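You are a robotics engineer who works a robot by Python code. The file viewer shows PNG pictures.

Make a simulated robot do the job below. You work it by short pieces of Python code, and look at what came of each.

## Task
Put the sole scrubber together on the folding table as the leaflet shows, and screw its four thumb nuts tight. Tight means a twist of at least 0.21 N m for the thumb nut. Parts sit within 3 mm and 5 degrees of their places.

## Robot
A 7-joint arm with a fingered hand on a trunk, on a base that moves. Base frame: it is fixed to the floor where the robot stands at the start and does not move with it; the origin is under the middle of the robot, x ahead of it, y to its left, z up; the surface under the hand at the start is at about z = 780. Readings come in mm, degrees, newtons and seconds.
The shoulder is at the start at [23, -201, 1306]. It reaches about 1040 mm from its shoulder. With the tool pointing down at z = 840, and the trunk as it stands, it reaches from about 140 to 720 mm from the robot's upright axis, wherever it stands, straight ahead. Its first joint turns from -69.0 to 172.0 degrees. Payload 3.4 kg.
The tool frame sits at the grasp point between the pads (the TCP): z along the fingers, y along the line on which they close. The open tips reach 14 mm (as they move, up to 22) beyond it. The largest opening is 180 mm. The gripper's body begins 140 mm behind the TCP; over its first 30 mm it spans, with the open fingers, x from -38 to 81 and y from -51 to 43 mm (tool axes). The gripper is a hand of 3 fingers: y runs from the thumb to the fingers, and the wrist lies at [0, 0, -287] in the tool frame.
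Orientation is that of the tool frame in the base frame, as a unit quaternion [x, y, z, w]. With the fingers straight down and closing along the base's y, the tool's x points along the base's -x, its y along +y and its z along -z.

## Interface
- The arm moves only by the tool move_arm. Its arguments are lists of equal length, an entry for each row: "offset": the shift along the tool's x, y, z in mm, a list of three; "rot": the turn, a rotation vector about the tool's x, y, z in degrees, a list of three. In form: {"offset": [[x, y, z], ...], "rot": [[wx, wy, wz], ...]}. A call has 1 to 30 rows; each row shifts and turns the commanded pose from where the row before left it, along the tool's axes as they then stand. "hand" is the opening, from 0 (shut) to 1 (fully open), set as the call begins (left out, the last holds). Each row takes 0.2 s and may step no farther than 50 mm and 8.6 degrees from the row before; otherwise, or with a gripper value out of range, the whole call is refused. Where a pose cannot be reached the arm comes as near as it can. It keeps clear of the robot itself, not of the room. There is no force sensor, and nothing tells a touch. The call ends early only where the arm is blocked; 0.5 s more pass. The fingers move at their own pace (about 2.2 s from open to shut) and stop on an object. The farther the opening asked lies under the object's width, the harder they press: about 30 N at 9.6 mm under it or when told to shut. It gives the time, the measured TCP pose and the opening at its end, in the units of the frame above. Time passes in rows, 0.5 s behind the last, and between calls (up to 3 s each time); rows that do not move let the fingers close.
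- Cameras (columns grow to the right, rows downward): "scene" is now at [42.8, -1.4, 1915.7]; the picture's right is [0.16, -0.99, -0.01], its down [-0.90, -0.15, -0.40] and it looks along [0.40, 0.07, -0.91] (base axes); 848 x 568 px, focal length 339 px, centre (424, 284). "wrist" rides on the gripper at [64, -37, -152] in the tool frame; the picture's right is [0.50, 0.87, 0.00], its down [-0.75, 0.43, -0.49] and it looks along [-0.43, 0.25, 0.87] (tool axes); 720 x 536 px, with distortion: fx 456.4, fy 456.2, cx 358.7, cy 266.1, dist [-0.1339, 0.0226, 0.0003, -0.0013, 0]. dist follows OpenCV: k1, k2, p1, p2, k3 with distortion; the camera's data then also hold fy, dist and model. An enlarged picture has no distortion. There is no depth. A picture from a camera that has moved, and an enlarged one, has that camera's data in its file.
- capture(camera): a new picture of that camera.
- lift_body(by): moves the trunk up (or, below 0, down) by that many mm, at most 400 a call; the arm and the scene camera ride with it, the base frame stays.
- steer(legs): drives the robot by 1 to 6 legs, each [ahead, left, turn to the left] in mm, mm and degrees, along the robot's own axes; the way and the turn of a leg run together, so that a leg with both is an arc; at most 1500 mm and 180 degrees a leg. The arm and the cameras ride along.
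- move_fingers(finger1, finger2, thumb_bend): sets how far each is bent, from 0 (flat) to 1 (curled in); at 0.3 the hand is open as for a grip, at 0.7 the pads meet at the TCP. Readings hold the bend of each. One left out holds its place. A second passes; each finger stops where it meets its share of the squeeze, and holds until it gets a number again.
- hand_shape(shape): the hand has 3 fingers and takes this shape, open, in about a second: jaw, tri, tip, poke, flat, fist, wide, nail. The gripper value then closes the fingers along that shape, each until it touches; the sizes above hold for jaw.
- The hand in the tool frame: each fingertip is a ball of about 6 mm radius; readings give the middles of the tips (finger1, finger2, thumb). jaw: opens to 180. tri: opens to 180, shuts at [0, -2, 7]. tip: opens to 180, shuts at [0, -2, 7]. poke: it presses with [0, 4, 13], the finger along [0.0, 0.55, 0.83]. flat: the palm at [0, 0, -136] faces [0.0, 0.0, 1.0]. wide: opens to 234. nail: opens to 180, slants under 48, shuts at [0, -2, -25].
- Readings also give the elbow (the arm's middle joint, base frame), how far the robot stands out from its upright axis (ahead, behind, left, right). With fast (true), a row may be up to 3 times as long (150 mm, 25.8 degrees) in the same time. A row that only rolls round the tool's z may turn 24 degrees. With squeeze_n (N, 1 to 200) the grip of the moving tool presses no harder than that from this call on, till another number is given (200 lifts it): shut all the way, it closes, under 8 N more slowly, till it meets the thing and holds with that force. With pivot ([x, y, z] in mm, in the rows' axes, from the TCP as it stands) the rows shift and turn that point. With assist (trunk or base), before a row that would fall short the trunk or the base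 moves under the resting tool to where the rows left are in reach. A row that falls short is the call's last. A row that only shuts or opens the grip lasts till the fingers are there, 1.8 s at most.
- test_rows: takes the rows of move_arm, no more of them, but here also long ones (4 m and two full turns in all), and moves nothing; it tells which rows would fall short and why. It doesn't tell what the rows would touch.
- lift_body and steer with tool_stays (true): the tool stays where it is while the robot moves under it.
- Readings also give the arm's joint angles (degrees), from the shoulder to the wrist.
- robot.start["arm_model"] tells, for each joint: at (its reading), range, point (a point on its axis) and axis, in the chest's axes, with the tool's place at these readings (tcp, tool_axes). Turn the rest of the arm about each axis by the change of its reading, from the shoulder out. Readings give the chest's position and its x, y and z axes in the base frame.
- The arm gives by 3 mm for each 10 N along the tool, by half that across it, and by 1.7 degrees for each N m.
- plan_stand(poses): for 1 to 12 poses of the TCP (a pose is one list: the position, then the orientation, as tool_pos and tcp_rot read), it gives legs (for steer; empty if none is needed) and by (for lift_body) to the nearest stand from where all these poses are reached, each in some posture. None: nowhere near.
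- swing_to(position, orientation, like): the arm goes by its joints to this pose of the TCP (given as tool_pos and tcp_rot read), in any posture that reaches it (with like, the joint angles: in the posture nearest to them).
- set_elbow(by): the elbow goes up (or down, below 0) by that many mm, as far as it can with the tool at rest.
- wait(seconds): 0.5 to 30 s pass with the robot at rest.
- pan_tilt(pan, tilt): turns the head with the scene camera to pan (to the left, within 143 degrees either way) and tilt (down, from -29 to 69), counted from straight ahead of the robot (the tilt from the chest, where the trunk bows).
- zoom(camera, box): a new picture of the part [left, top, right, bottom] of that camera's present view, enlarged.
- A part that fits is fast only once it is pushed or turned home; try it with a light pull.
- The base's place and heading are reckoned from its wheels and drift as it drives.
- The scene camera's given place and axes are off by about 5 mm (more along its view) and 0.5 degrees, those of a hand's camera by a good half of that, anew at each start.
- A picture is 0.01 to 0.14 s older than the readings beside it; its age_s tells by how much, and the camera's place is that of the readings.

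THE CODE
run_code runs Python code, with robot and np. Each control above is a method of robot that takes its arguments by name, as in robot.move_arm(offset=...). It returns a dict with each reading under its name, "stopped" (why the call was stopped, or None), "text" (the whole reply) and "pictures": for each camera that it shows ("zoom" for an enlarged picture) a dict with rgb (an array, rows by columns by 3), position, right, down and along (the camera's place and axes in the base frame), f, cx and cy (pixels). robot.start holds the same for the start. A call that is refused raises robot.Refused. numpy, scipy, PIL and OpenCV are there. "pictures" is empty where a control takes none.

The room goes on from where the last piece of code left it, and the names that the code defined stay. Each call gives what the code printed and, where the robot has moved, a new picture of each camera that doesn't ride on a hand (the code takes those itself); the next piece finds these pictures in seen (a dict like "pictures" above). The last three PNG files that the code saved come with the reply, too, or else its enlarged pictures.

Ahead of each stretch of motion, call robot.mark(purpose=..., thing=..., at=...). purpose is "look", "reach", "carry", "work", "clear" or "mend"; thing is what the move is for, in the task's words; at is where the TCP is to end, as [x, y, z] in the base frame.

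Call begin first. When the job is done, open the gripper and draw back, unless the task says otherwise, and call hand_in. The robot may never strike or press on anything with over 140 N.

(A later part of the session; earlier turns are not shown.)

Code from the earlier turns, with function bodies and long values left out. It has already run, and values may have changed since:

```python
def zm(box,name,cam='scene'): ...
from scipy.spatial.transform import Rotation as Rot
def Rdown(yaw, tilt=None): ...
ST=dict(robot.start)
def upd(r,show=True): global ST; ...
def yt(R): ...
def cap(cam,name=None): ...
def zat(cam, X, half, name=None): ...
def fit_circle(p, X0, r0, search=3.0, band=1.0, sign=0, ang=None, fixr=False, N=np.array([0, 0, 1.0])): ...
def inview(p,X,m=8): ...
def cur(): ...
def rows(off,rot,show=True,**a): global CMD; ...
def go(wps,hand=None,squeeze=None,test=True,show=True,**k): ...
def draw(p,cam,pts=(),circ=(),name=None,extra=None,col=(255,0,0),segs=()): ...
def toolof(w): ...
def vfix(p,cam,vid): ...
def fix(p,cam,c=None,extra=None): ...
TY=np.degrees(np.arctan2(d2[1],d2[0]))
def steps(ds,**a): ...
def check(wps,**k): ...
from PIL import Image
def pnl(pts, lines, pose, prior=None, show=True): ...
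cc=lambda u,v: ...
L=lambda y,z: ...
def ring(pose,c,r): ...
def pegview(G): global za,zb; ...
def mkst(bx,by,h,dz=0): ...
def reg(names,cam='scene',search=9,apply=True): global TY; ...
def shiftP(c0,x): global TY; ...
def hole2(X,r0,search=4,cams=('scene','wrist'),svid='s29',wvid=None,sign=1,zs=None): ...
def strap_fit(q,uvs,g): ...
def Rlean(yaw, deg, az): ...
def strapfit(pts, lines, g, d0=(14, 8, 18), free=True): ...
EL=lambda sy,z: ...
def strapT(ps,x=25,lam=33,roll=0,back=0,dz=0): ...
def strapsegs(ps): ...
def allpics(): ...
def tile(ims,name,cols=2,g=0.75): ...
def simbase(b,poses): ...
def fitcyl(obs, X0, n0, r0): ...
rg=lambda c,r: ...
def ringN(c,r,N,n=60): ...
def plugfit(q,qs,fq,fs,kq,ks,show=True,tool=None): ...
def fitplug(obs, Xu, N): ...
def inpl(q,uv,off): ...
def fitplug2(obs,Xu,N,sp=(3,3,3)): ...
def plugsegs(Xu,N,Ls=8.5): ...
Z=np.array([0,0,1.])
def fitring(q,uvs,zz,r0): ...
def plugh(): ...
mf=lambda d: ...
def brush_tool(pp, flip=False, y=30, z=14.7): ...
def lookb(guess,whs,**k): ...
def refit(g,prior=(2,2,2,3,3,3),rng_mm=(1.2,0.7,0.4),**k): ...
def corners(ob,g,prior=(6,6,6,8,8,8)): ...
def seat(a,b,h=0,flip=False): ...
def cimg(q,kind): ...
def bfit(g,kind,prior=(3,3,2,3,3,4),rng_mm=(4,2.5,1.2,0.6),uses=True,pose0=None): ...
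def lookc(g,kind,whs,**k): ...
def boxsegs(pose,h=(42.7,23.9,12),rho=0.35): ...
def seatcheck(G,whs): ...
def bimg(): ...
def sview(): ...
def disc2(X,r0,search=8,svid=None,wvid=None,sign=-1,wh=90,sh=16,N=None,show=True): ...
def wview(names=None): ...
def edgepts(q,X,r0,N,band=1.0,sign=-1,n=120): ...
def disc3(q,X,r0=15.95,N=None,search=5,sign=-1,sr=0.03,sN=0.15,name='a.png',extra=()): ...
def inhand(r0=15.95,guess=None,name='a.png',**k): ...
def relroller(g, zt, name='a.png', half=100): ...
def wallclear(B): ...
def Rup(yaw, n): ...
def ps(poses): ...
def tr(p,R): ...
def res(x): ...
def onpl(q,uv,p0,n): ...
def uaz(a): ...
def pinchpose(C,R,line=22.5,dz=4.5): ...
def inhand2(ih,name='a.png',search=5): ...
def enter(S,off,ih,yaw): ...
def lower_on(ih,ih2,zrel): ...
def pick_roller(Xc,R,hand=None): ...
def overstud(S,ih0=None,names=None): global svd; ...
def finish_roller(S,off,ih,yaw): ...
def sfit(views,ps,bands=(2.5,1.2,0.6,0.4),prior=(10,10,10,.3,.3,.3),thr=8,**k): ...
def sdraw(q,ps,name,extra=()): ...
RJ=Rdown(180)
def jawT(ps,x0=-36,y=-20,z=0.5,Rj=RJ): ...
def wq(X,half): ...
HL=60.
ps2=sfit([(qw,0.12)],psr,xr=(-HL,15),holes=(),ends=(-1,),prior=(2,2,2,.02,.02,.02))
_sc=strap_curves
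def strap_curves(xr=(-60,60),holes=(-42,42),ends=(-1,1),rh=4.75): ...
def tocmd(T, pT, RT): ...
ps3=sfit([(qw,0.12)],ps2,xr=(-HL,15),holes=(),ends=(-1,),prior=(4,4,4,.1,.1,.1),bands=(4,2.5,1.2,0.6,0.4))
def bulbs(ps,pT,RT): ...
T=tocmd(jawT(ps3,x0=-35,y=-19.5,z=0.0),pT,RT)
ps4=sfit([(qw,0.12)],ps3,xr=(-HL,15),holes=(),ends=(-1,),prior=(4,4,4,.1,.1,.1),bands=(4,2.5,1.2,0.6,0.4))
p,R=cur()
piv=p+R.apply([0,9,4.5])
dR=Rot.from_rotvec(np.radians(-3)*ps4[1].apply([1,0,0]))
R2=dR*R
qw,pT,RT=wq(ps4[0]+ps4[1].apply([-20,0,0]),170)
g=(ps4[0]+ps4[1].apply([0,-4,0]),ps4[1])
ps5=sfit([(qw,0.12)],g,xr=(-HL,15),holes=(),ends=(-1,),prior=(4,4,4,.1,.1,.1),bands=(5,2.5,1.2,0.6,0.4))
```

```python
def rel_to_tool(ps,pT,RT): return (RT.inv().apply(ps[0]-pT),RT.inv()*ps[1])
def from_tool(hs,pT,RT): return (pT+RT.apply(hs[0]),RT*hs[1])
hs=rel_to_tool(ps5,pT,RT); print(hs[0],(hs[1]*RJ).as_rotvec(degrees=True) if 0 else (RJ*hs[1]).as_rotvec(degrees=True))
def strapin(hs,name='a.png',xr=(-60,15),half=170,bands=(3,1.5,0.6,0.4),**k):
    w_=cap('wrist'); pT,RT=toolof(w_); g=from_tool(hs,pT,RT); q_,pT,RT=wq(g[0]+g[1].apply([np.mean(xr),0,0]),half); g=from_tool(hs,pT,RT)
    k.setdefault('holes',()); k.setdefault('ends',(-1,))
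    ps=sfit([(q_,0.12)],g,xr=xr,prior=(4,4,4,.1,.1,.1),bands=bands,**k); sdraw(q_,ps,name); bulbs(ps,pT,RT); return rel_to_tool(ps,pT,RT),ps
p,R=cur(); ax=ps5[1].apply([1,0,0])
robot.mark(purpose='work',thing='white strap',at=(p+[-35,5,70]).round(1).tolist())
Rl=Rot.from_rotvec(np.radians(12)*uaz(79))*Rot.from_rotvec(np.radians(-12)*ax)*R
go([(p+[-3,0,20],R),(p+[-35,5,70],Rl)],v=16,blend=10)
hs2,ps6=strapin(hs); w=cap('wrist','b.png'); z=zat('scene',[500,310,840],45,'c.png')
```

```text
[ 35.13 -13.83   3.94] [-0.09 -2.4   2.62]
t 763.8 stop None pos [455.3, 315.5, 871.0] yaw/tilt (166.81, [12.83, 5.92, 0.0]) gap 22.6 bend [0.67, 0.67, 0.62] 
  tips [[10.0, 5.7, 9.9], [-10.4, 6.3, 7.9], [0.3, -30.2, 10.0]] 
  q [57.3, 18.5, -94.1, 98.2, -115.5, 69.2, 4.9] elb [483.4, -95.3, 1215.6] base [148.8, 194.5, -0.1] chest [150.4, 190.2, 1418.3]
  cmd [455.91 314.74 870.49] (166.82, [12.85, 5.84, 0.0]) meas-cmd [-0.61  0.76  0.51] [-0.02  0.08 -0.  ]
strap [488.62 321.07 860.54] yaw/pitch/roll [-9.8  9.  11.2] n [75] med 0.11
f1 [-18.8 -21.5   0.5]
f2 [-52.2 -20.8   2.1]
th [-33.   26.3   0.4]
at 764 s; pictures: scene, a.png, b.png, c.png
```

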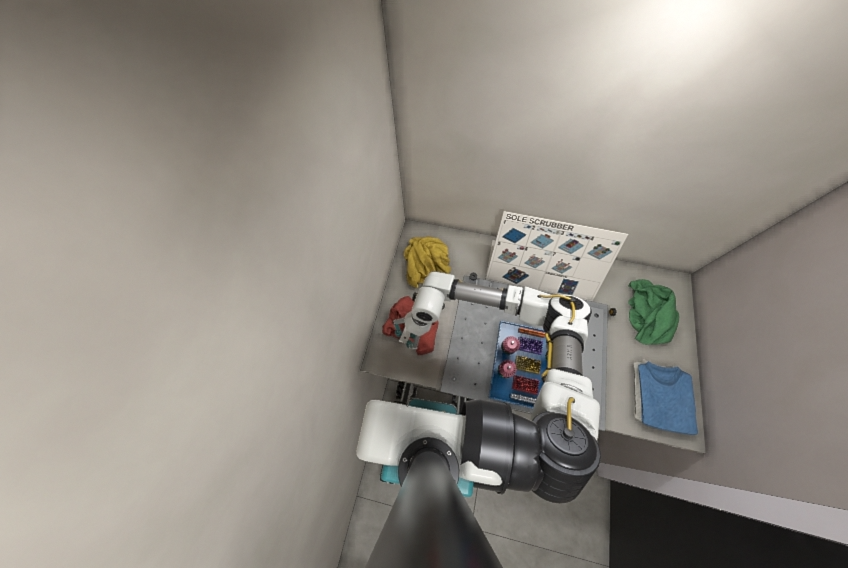

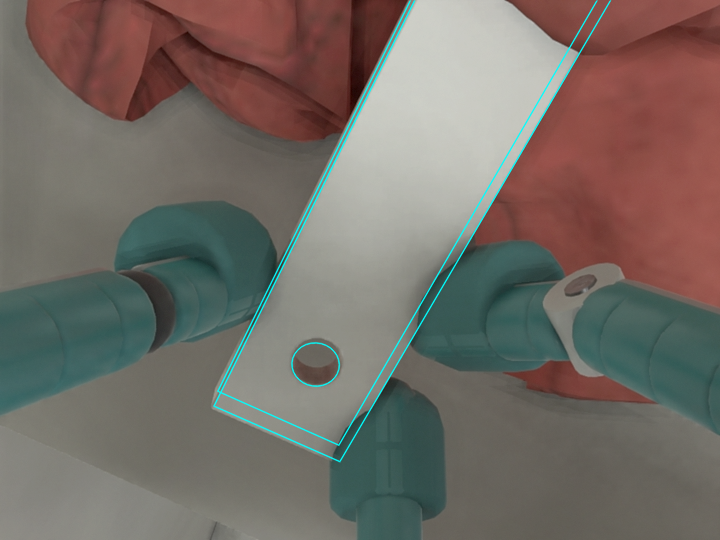

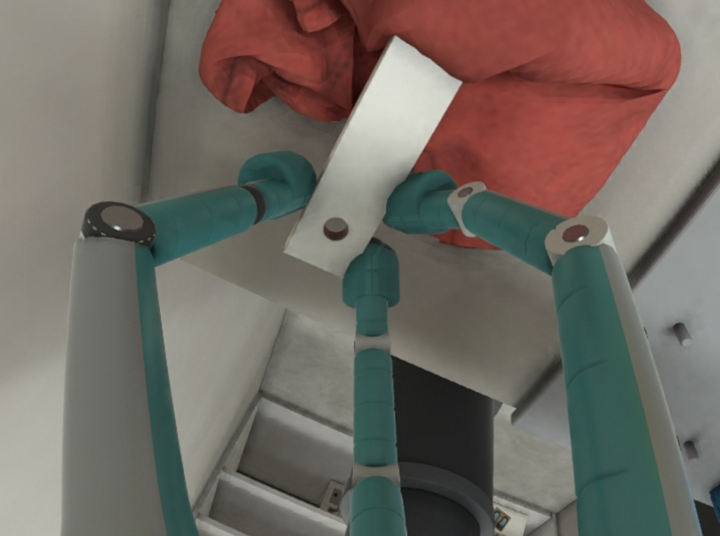

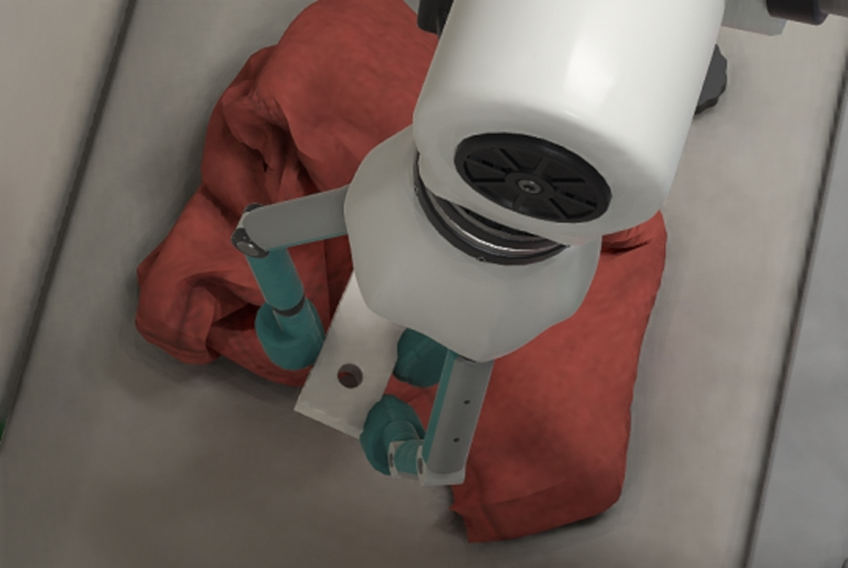

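```python
svd=sview(); q=vfix(zat('scene',[428,132,802],14),'scene',svd); c=fit_circle(q,np.array([428.,132,802]),2.3,4,sign=-1); print(c); draw(q,None,segs=[ringN(c[0],c[1],Z)],name='a.png'); PG=c[0]
hs2,ps6=strapin(hs,name='b.png',bands=(1.2,0.6,0.4),thr=5)
def toolfor(ps,hs): R=ps[1]*hs[1].inv(); return (ps[0]-R.apply(hs[0]),R)
def spose(hole,az,pitch=0,roll=0,hx=-42): R=Rot.from_euler('ZYX',[az,pitch,roll],degrees=True); return (np.array(hole,float)-R.apply([hx,0,0]),R)
wps=[toolfor(spose([450,265,858],25,5,5),hs2),toolfor(spose([436,160,838],58,0,0),hs2),toolfor(spose(PG+[0,0,19],60),hs2)]
print([(w_[0],yt(w_[1])) for w_ in wps]); check(wps,v=25,blend=25)
```

```text
s75 ['h2', 'h4', 'h6', 'stFL', 'stNL'] [ 0.01  0.01  0.08 -0.    0.   -0.01] maxres 0.8
(array([427.84, 131.49, 802.  ]), np.float64(2.401228363193175), 0.047756855163949924, 1.0)
strap [487.91 321.53 865.05] yaw/pitch/roll [-9.4  2.8  9.4] n [58] med 0.34
f1 [-18.2 -22.1  -2.6]
f2 [-51.2 -20.6   2.5]
th [-31.1  26.    0.3]
[(array([463.58, 257.61, 862.79]), (-158.86, [2.15, 12.32, 0.0])), (array([450.72, 161.1 , 844.63]), (-125.78, [-3.33, 4.61, 0.0])), (array([442.51, 133.1 , 827.63]), (-123.78, [-3.49, 4.5, 0.0]))]
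rows 13 q end [  66.   30. -111.  106. -117.   70.  -61.] err 0.1 clear {'right': (490, 'elbow'), 'left': (115, 'cam'), 'far': (346, 'wrist'), 'table': (164, 'hand')} | every row is in reach
at 764 s; pictures: scene, a.png, b.png
```

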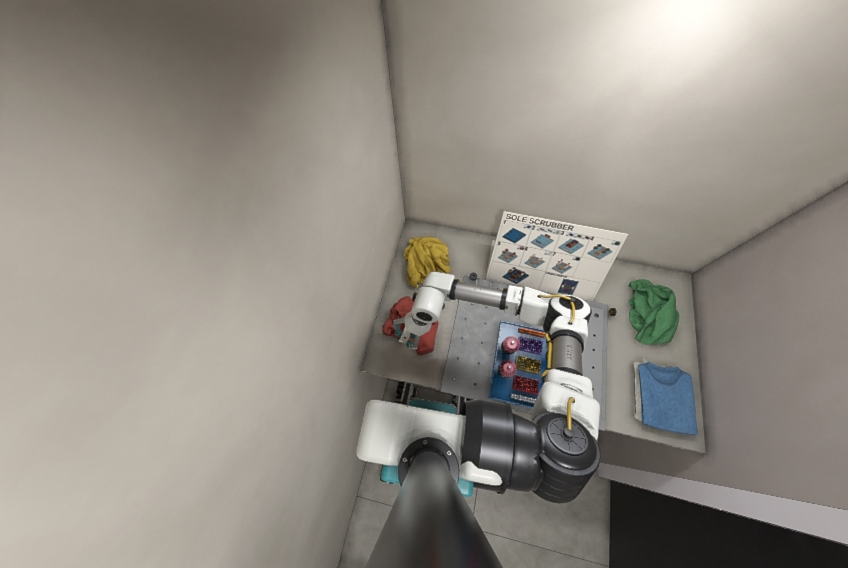

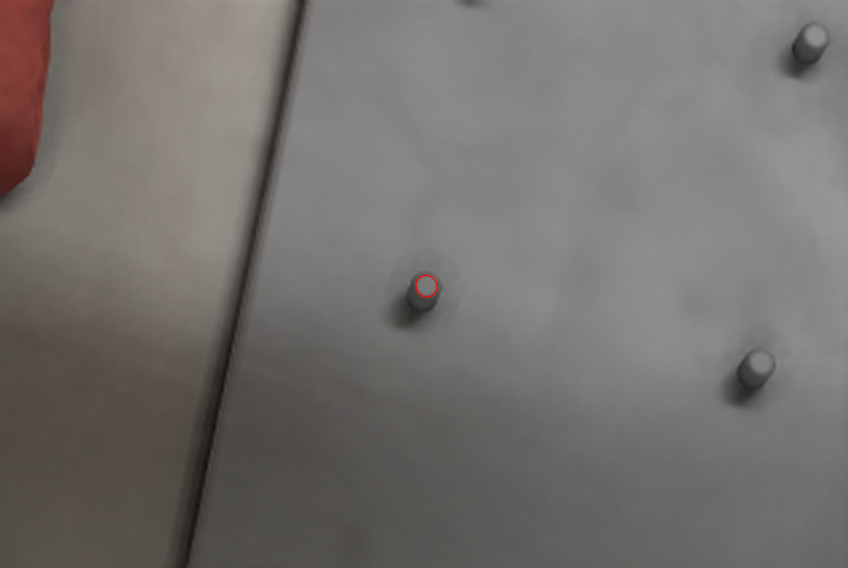

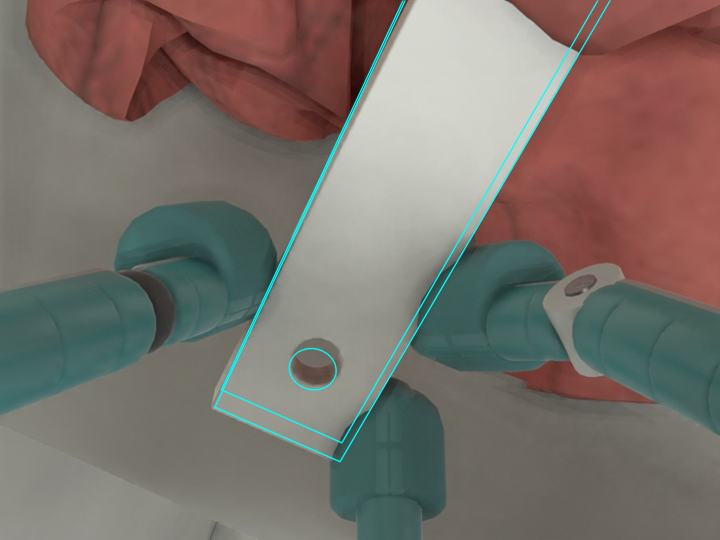

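```python
z=zm([260,160,420,290],'a.png','wrist'); f=z['rgb'].astype(float); lo,hi=np.percentile(f,[2,99.5]); Image.fromarray(np.clip((f-lo)/(hi-lo)*255,0,255).astype(np.uint8)).save('a.png'); qa=fix(z,'wrist')
z=zat('scene',ps6[0]+ps6[1].apply([-38,0,0]),12); f=z['rgb'].astype(float); lo,hi=np.percentile(f,[2,99.5]); Image.fromarray(np.clip((f-lo)/(hi-lo)*255,0,255).astype(np.uint8)).save('b.png'); qb=vfix(z,'scene',svd)
```

```text
at 764 s; pictures: a.png, b.png
```

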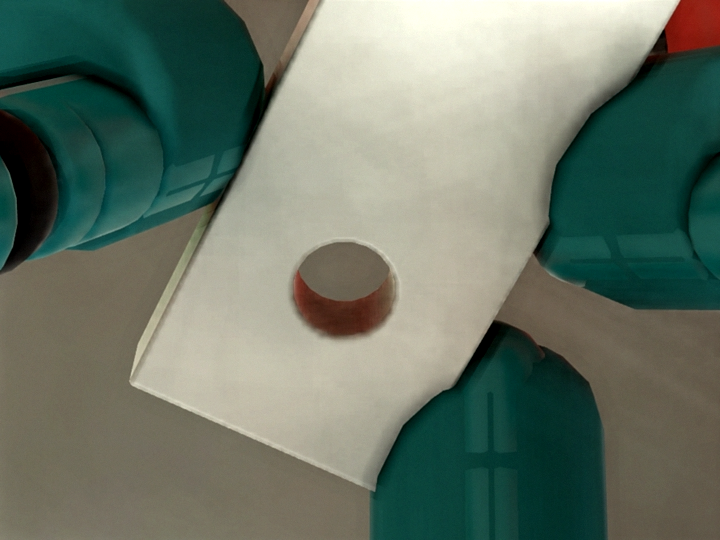

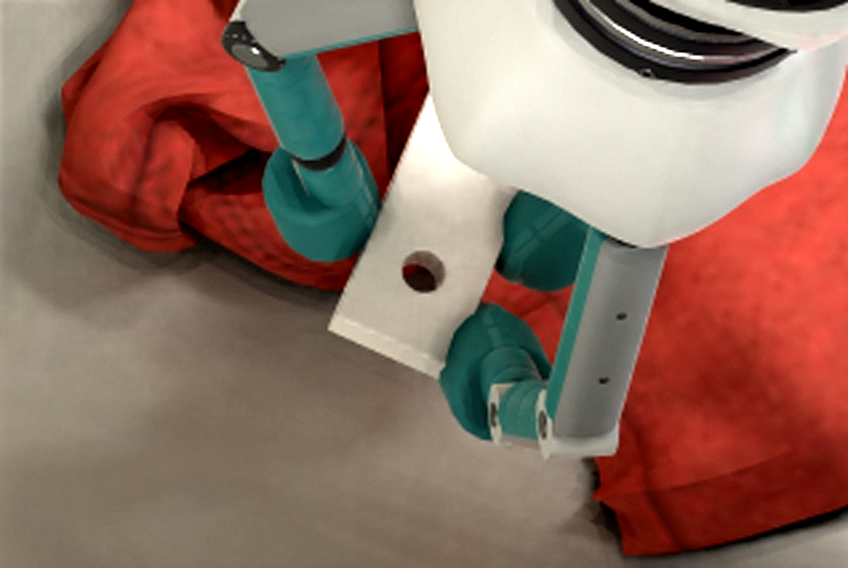

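```python
F=lambda *v:(lambda d:np.array(v,float))
L=lambda a,b:(lambda d:(np.array(a,float),np.array(b,float)))
pts=[(qa,F(-60,14,0),(130,381),1.5),(qa,F(-60,14,-8),(138,342),1.5),(qa,F(-42,0,0),(346,288),1.5),(qb,F(-42,0,0),(423,271),6),(qb,F(-60,14,-8),(328,329),6)]
lines=[(qa,L((-60,14,0),(-60,-14,0)),(372,487),1.5),(qa,L((-60,-14,0),(0,-14,0)),(680,0),1.5),(qa,L((-60,-14,0),(0,-14,0)),(500,305),1.5),(qa,L((-60,14,0),(0,14,0)),(325,0),1.5),(qa,L((-60,14,0),(0,14,0)),(215,217),1.5),(qa,L((-60,14,-8),(0,14,-8)),(309,0),1.5)]
ps6=strapfit(pts,lines,ps6,free=False); print(ps6[0],ps6[1].as_euler('ZYX',degrees=True))
w_=cap('wrist'); _,RT=toolof(w_); pT=np.array(z['position']) if 0 else toolof(w_)[0]
bulbs(ps6,pT,RT); hs2=rel_to_tool(ps6,pT,RT); print(hs2[0],(RJ*hs2[1]).as_rotvec(degrees=True),'was',hs[0],(RJ*hs[1]).as_rotvec(degrees=True)); sdraw(qa,ps6,'a.png')
```

```text
res [ 0.2  0.1 -0.7  1.7 -0.2 -0.6 -0.   2.3 -0.3  2.   1.7 -1.  -0.4  1.   0.9 -0.8  0.   0.   0. ] d [14.  8. 18.]
[490.61 320.39 861.56] [-10.13  10.3   13.89]
f1 [-20.4 -21.7  -0.3]
f2 [-53.8 -21.3   0.6]
th [-35.2  25.9  -3. ]
[ 36.28 -12.78   6.84] [2.46 1.97 1.65] was [ 35.13 -13.83   3.94] [-0.09 -2.4   2.62]
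at 764 s; pictures: a.png
```

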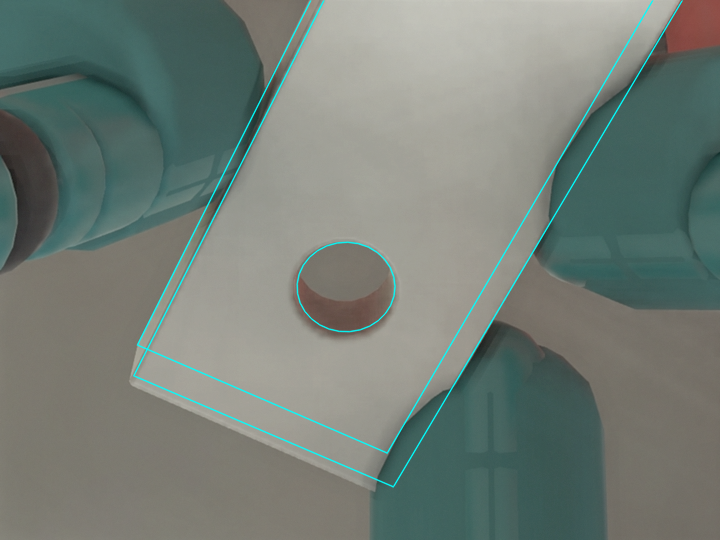

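```python
wps=[toolfor(spose([450,265,858],25,7,5),hs2),toolfor(spose([436,160,838],58,2,0),hs2),toolfor(spose(PG+[0,0,18],60),hs2)]
robot.mark(purpose='mend',thing='white strap',at=(wps[-1][0]-[0,0,20]).round(1).tolist())
go(wps,v=22,blend=25,w=6)
def con(p,name,g=0.9):
    f=p['rgb'].astype(float); lo,hi=np.percentile(f,[1,99.7]); Image.fromarray((np.clip((f-lo)/(hi-lo),0,1)**g*255).astype(np.uint8)).save(name)
w=cap('wrist','b.png'); z=zm([260,130,450,290],'a.png','wrist'); con(z,'a.png'); qa=fix(z,'wrist'); z=zat('scene',[480,230,810],55,'c.png')
```

```text
t 767.5 stop None pos [440.1, 129.4, 826.9] yaw/tilt (-121.53, [0.44, -2.91, 0.0]) gap 22.6 bend [0.67, 0.67, 0.62] 
  tips [[10.0, 5.7, 9.9], [-10.4, 6.3, 7.9], [0.3, -30.2, 10.0]] 
  q [68.5, 31.1, -116.1, 113.0, -127.9, 65.7, -52.9] elb [485.6, -182.0, 1279.3] base [148.8, 194.5, -0.1] chest [151.2, 189.4, 1420.4]
  cmd [440.34 130.22 826.11] (-121.65, [0.43, -3.12, 0.0]) meas-cmd [-0.24 -0.82  0.79] [0.01 0.21 0.11]
at 768 s; pictures: scene, b.png, a.png, c.png
```

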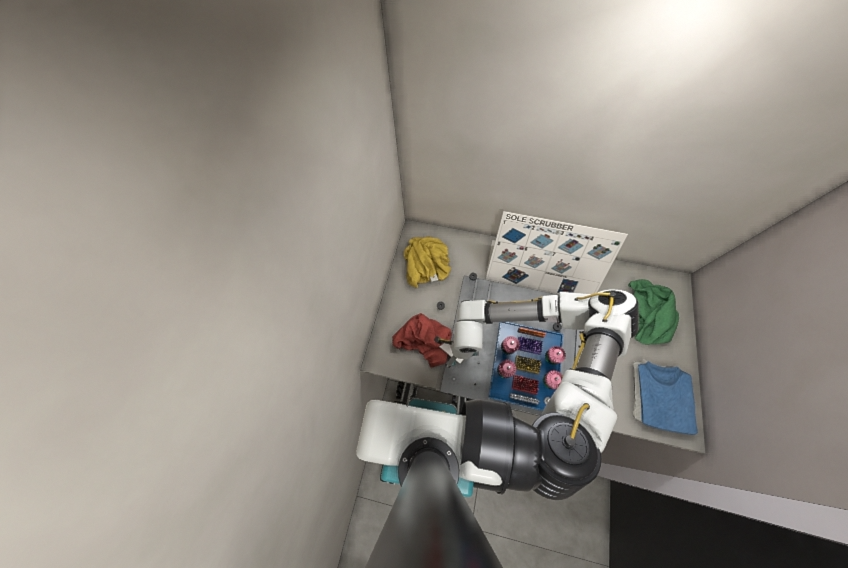

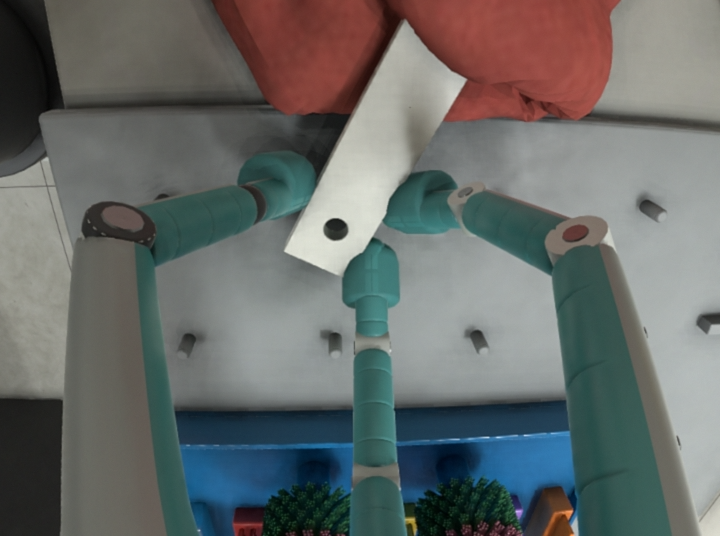

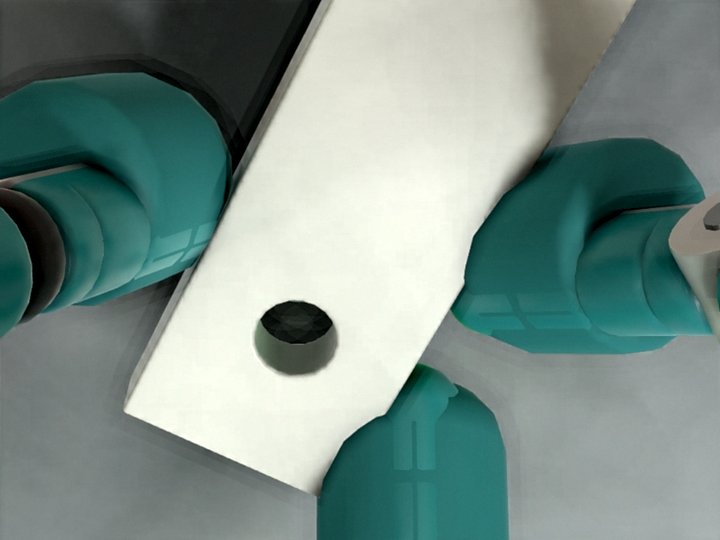

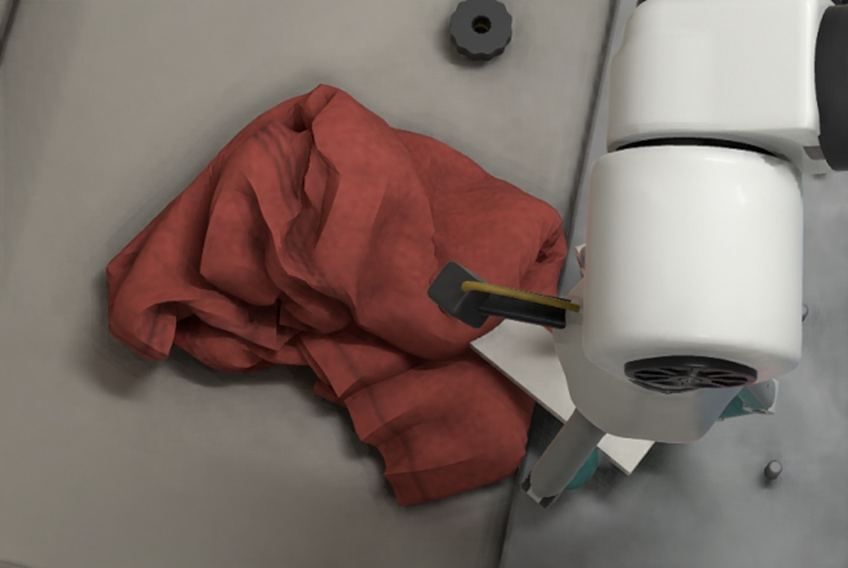

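```python
ux=uaz(TY); uy=uaz(TY+90)
PEGS={(i,j):PG+76*(i*ux-j*uy) for i in (-1,0,1,2) for j in (0,1)}
svd=sview()
for k,X in PEGS.items():
    q=vfix(zat('scene',X,14),'scene',svd); c=fit_circle(q,X,2.4,2.5,sign=-1); print(k,(c[0]-X)[:2],round(c[1],2),round(c[3],2),end=' | ')
    q=fix(zat('wrist',X,60),'wrist')
    if inview(q,X,25): c=fit_circle(q,X,2.4,3.5,sign=-1); print((c[0]-X)[:2],round(c[1],2),round(c[3],2))
    else: print()
hs3,ps7=strapin(hs2,name='a.png',bands=(1.5,0.6,0.4),thr=12,holes=(-42,)); print(ps7[0]+ps7[1].apply([-42,0,-8])-PG)
z=zat('wrist',PEGS[(0,1)],100,'b.png')
```

```text
s76 ['h3', 'h5', 'stFL', 'stFR', 'stNL', 'stNR'] [-0.1  -0.24  0.05  0.    0.   -0.02] maxres 0.9
(-1, 0) [-0.47  0.04] 2.62 1.0 | [3.34 2.91] 2.56 0.86
(-1, 1) [-0.47 -0.12] 2.6 1.0 | [-3.55 -2.42] 2.66 0.89
(0, 0) [-3.43  2.05] 1.86 0.92 | [ 0.05 -1.81] 2.35 0.92
(0, 1) [ 0.04 -0.23] 2.43 1.0 | [-1.65 -2.47] 2.63 0.94
(1, 0) [-0.78 -1.45] 2.54 0.74 | [-0.81 -1.84] 2.42 0.86
(1, 1) [ 0.16 -0.16] 2.53 1.0 | [-0.49 -2.37] 2.32 0.92
(2, 0) [ 5.86 -0.78] 10.6 0.88 | [ 0.92 -0.98] 2.37 0.86
(2, 1) [-1.75  1.52] 2.3 0.88 | [-1.23  2.18] 2.23 0.72
strap [446.29 167.53 821.73] yaw/pitch/roll [60.2 -1.3 -1.3] n [88] med 0.39
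f1 [-19.9 -21.6  -1. ]
f2 [-53.3 -21.2   0.6]
th [-34.6  26.   -2.1]
[-2.13 -0.34 10.76]
at 768 s; pictures: a.png, b.png
```

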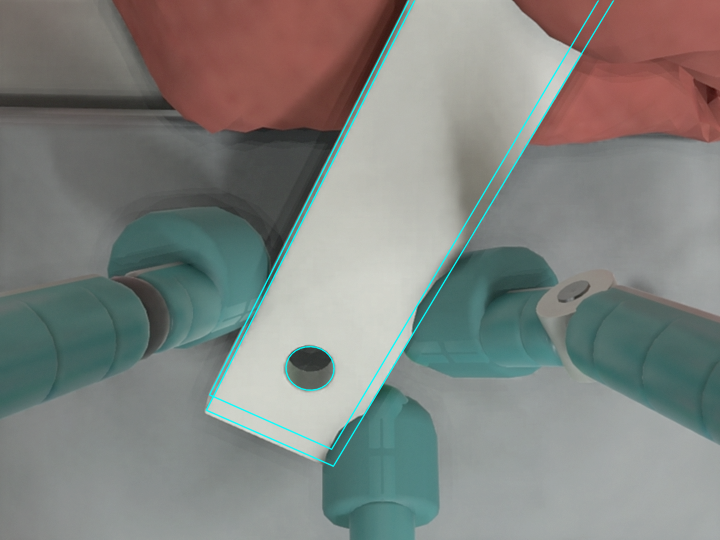

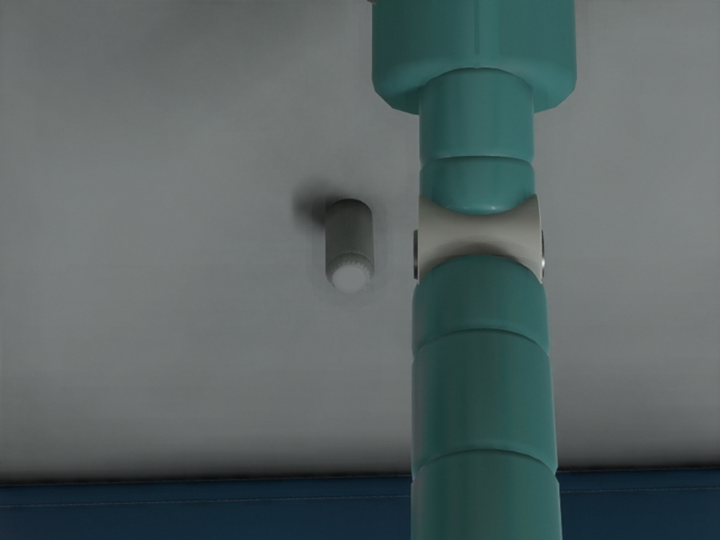

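```python
steps([[0.6,0.6,-3],[0.2,0.25,-4.5],[0,0,-5],[0,0,-4]])
hs4,ps8=strapin(hs3,name='a.png',bands=(1.5,0.6,0.4),thr=12,holes=()); w=cap('wrist','b.png'); z=zat('scene',[470,220,810],35,'c.png')
```

```text
t 768.9 stop None pos [440.4, 132.8, 809.8] yaw/tilt (-121.59, [0.44, -2.9, 0.0]) gap 22.5 bend [0.68, 0.67, 0.62] 
  tips [[9.1, 5.7, 7.3], [-10.4, 6.3, 7.9], [0.3, -30.2, 10.0]] 
  q [67.0, 30.4, -116.4, 110.7, -128.9, 64.4, -53.3] elb [480.3, -174.1, 1273.9] base [148.8, 194.5, -0.1] chest [151.2, 189.4, 1420.4]
  cmd [441.14 131.07 809.61] (-121.65, [0.43, -3.12, 0.0]) meas-cmd [-0.74  1.73  0.19] [0.01 0.22 0.06]
strap [446.81 166.23 806.8 ] yaw/pitch/roll [60.1 -6.6 -1.8] n [72] med 0.34
f1 [-19.5 -21.5   0.2]
f2 [-51.9 -21.3   2.3]
th [-33.8  26.   -1.8]
at 769 s; pictures: scene, a.png, b.png, c.png
```

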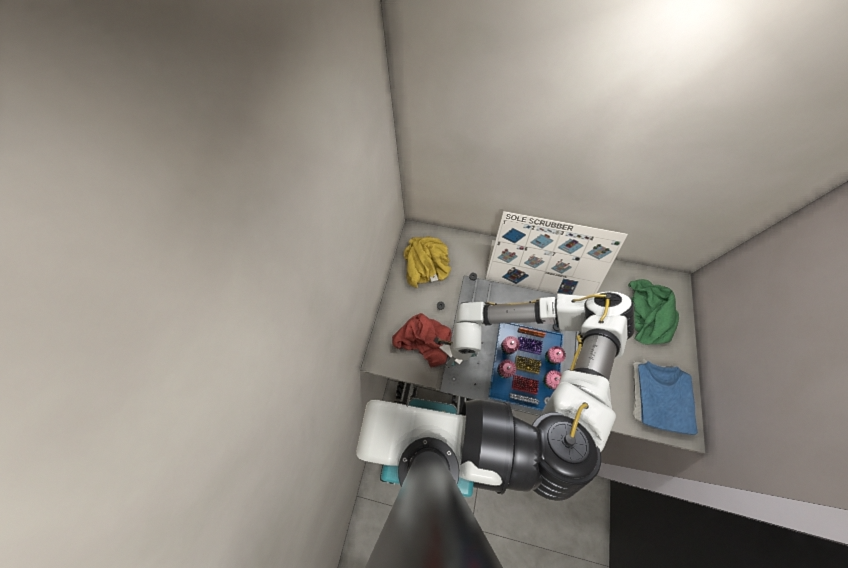

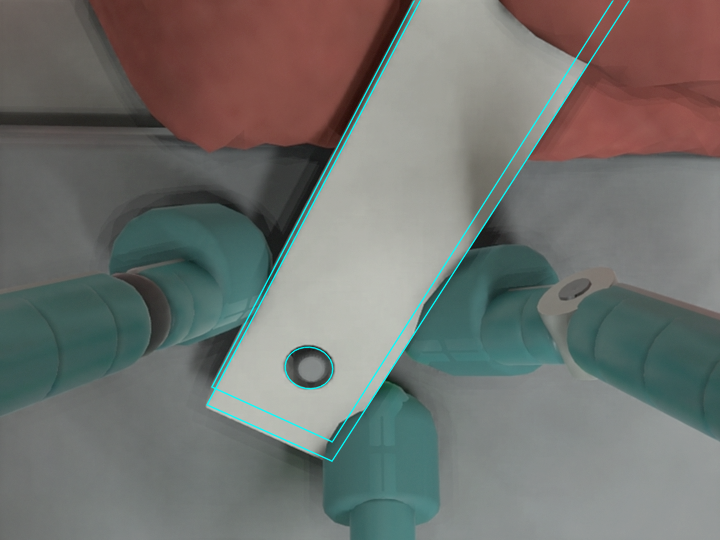

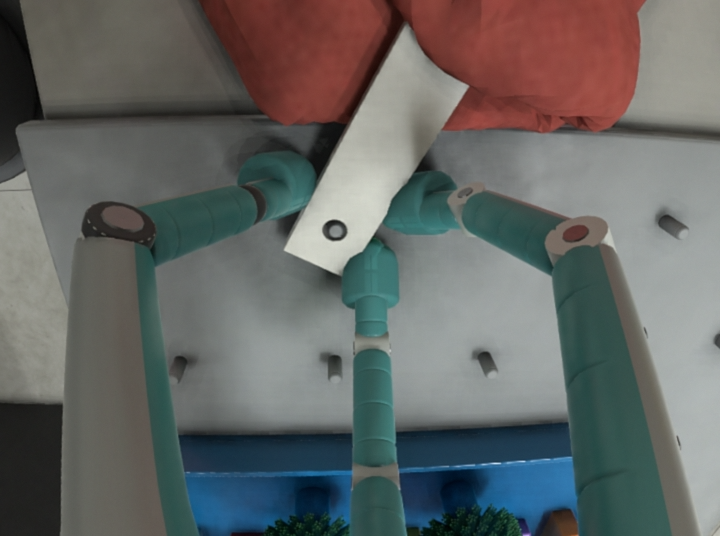

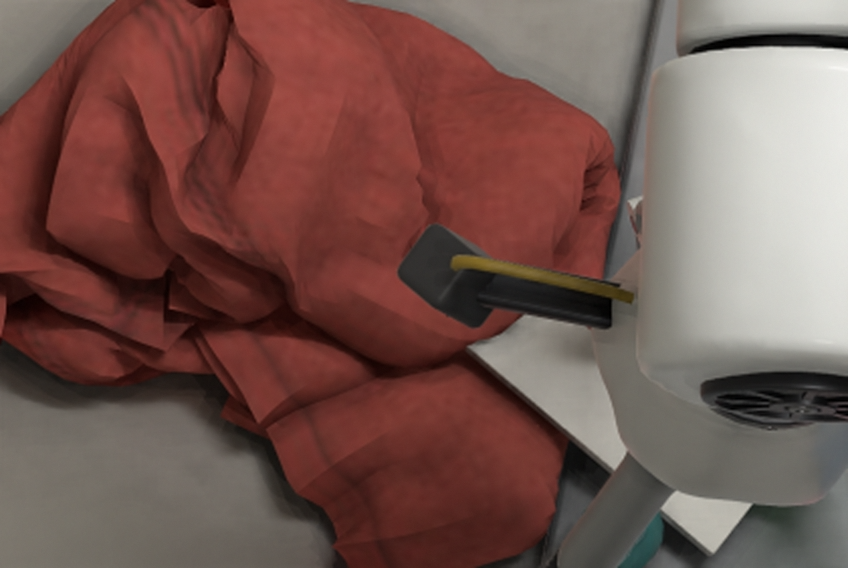

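```python
p,R=cur()
robot.mark(purpose='clear',thing='white strap',at=[float(p[0]),float(p[1]),860.0])
upd(robot.move_fingers(finger1=0.66,finger2=0.66,thumb_bend=0.57))
w=cap('wrist','c.png')
CP=np.array([427.1,131.7,0])+uaz(60)*(102+32)
robot.mark(purpose='mend',thing='red shirt',at=[float(CP[0]),float(CP[1]),798.0])
wps=[(p+[0,0,40],R),([CP[0]-15,CP[1]-25,872],Rdown(262)),([CP[0],CP[1],866],Rdown(270))]
check(wps,blend=20); go([(p+[0,0,28],R)],v=30,vend=1)
go(wps[1:],blend=20,hand=0.33)
w=cap('wrist','a.png'); z=zat('scene',[470,240,810],50,'b.png')
```

```text
t 770.4 stop None pos [440.3, 132.7, 809.5] yaw/tilt (-121.59, [0.44, -2.9, 0.0]) gap 33.1 bend [0.66, 0.66, 0.56] 
  tips [[14.1, 7.9, 7.2], [-14.3, 8.2, 6.9], [-0.3, -39.1, 6.9]] 
  q [66.9, 30.4, -116.4, 110.7, -128.9, 64.5, -53.3] elb [479.9, -173.3, 1270.3] base [148.8, 194.5, -0.1] chest [151.2, 189.4, 1420.4]
rows 8 q end [  75.   14. -113.   98. -110.   66.  -89.] err 0.1 clear {'right': (479, 'elbow'), 'left': (117, 'cam'), 'far': (350, 'elbow'), 'table': (165, 'hand')} | every row is in reach
t 771.3 stop None pos [440.2, 131.7, 838.7] yaw/tilt (-121.59, [0.44, -2.9, 0.0]) gap 33.6 bend [0.66, 0.66, 0.56] 
  tips [[14.1, 7.9, 7.2], [-13.3, 8.3, 7.5], [0.5, -38.2, 6.8]] 
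  q [69.3, 31.5, -115.4, 114.4, -127.0, 66.8, -52.8] elb [486.6, -183.3, 1282.5] base [148.8, 194.5, -0.1] chest [151.1, 189.3, 1420.4]
  cmd [441.14 131.07 837.61] (-121.65, [0.43, -3.12, 0.0]) meas-cmd [-0.94  0.63  1.09] [0.01 0.22 0.06]
t 773.2 stop None pos [494.3, 248.6, 865.6] yaw/tilt (-90.16, [-0.16, 0.32, 0.0]) gap 58.5 bend [0.57, 0.57, 0.57] 
  tips [[30.9, 17.6, 8.2], [-30.8, 18.3, 7.8], [0.6, -35.8, 6.6]] 
  q [74.4, 14.0, -112.8, 97.0, -109.7, 66.8, -89.4] elb [531.0, -69.0, 1304.4] base [148.8, 194.5, -0.1] chest [151.6, 190.2, 1419.6]
  cmd [494.1  247.75 866.  ] (-90.0, [0.0, 0.0, 0.0]) meas-cmd [ 0.2   0.85 -0.4 ] [-0.16  0.32 -0.16]
at 774 s; pictures: scene, c.png, a.png, b.png
```

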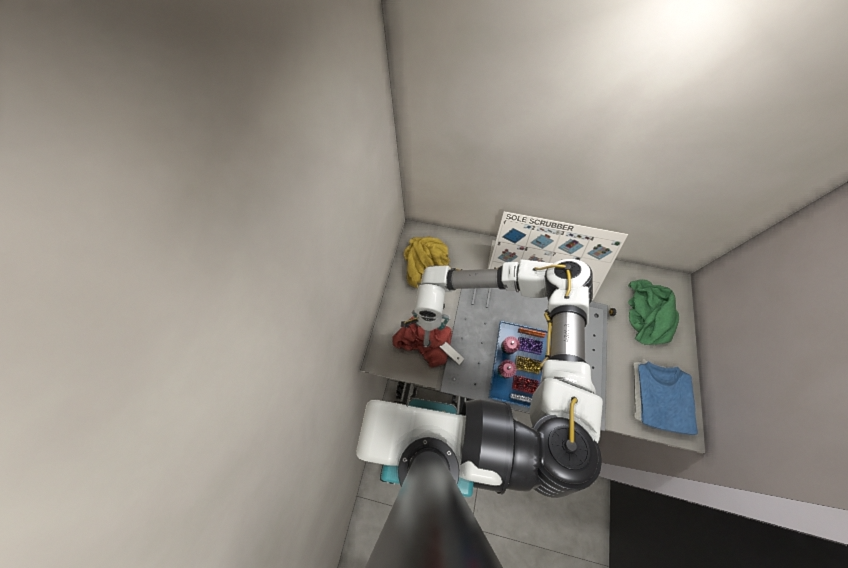

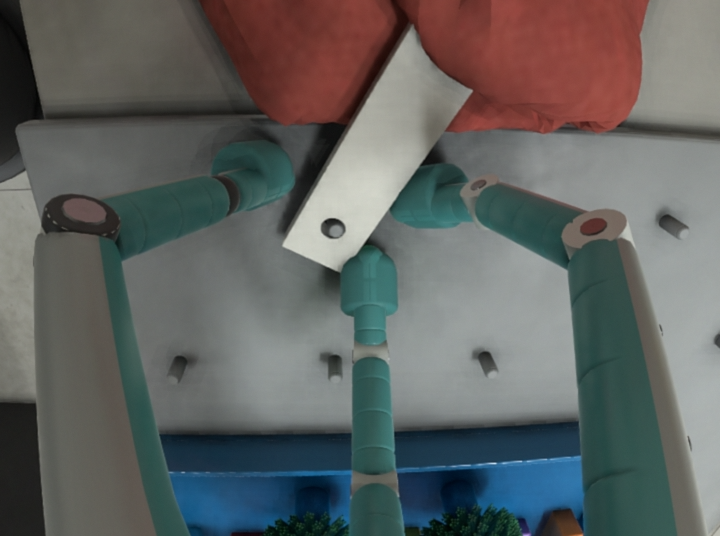

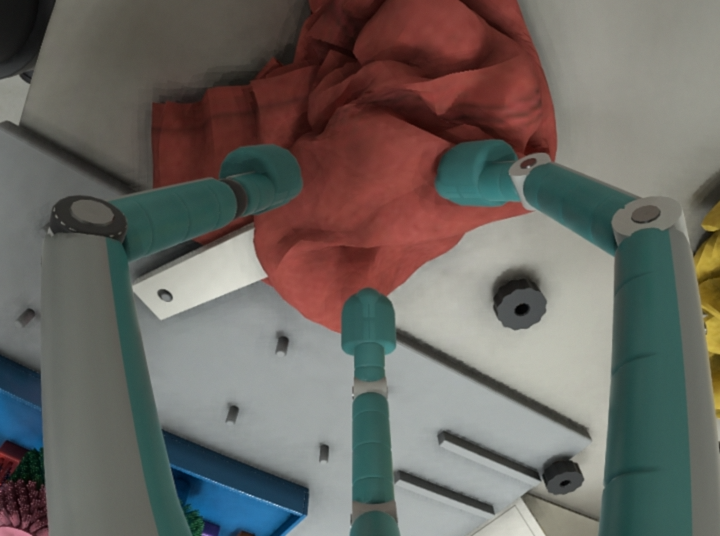

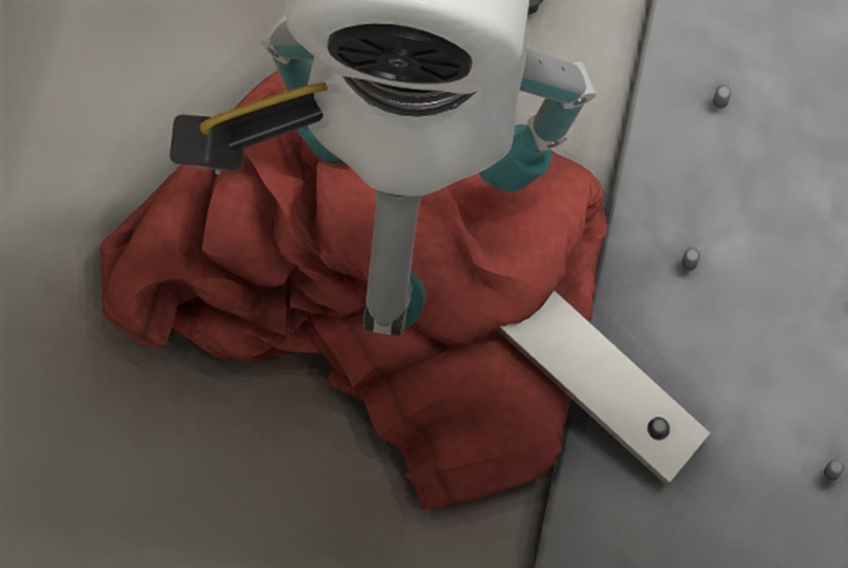

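```python
svd=sview(); qs=vfix(zat('scene',[445,165,805],25),'scene',svd); qw,pT,RT=wq([445,165,805],120)
ps9=sfit([(qs,0.2),(qw,0.5)],spose([427,131.7,799],60,-10),xr=(-60,20),holes=(),ends=(-1,),bands=(4,2,1,0.5),thr=12); sdraw(qs,ps9,'a.png')
E=ps9[0]+ps9[1].apply([60,0,0]); print('far end',E, 'hole',ps9[0]+ps9[1].apply([-42,0,0]))
az=ps9[1].as_euler('ZYX',degrees=True)[0]; CP=E+uaz(az)*31; print(CP)
go([([CP[0],CP[1],797.5],Rdown(az+210))],v=25)
w=cap('wrist','b.png'); z=zat('scene',[470,220,810],40,'c.png')
```

```text
s77 ['h2', 'h4', 'h6', 'stFL', 'stNL'] [-0.08 -0.06  0.   -0.    0.   -0.01] maxres 0.8
strap [447.52 167.4  814.7 ] yaw/pitch/roll [58.1 -9.4  5. ] n [95, 72] med 0.2
far end [478.82 217.65 824.45] hole [425.6  132.22 807.88]
[495.21 243.96 824.45]
t 775.2 stop None pos [495.2, 245.9, 803.6] yaw/tilt (-91.78, [0.65, -0.01, 0.0]) gap 60.3 bend [0.58, 0.57, 0.57] 
  tips [[29.9, 16.1, 4.9], [-30.8, 18.2, 6.8], [0.6, -35.8, 6.6]] 
  q [68.7, 13.1, -114.9, 90.0, -113.6, 61.7, -90.5] elb [520.2, -62.8, 1268.8] base [148.8, 194.4, -0.1] chest [149.8, 190.0, 1420.0]
  cmd [495.21 243.96 797.5 ] (-91.92, [0.0, 0.0, 0.0]) meas-cmd [-0.01  1.94  6.1 ] [ 0.65 -0.01  0.14]
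at 776 s; pictures: scene, a.png, b.png, c.png
```

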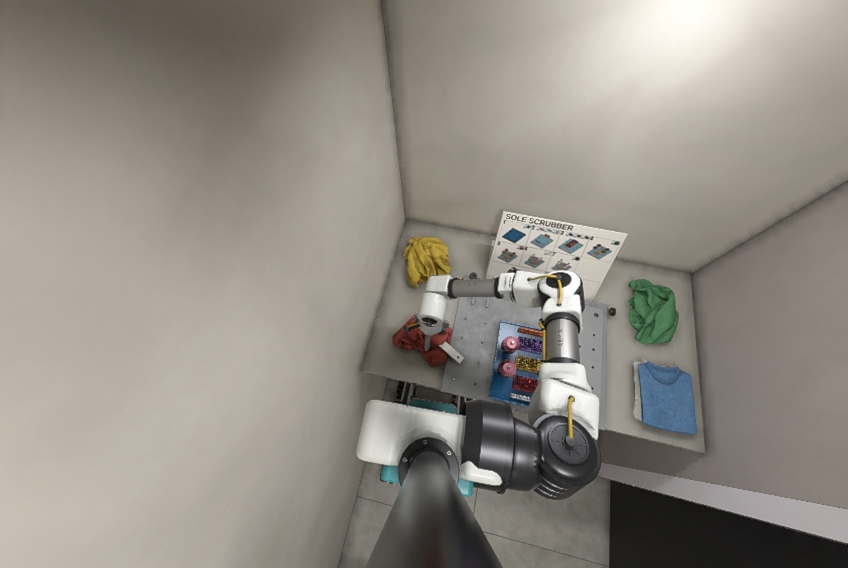

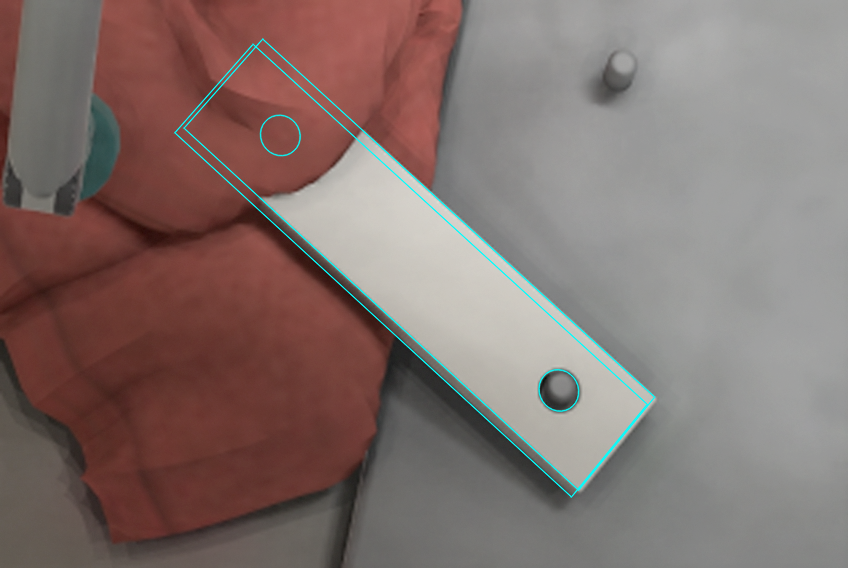

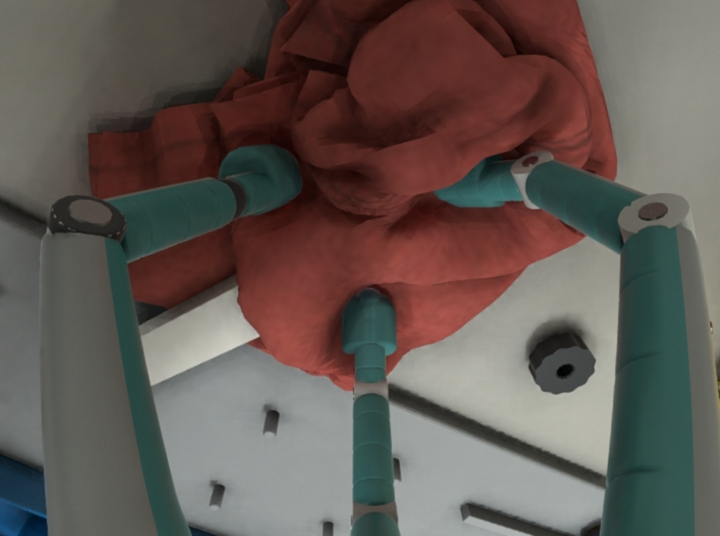

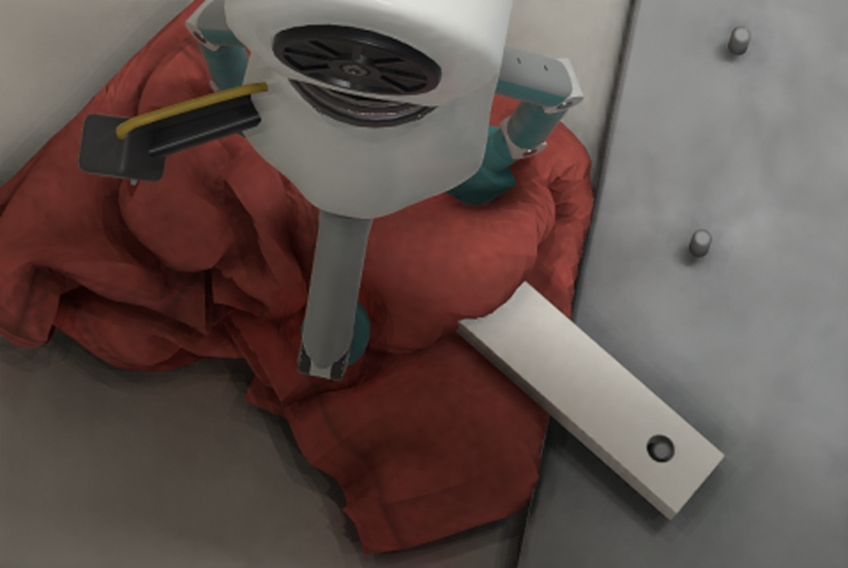

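```python
z=zat('scene',[432,138,802],9); con(z,'a.png'); svd=sview(); qs=vfix(zat('scene',[445,165,805],25),'scene',svd); qw,pT,RT=wq([450,175,805],120)
ps10=sfit([(qs,0.15),(qw,0.3)],spose([427,131.7,806],58,0),xr=(-60,20),holes=(-42,),ends=(-1,),bands=(4,2,1,0.5),thr=12); sdraw(qs,ps10,'b.png'); sdraw(qw,ps10,'c.png')
print('far end',ps10[0]+ps10[1].apply([60,0,0]), 'hole',ps10[0]+ps10[1].apply([-42,0,0]))
```

```text
s78 ['h2', 'h4', 'h6', 'stFL', 'stNL'] [-0.02  0.    0.05 -0.    0.   -0.01] maxres 0.6
strap [450.95 167.69 799.36] yaw/pitch/roll [ 57.9  -2.9 -19.6] n [59, 52] med 0.15
far end [482.76 218.47 802.44] hole [428.69 132.14 797.21]
at 776 s; pictures: a.png, b.png, c.png
```

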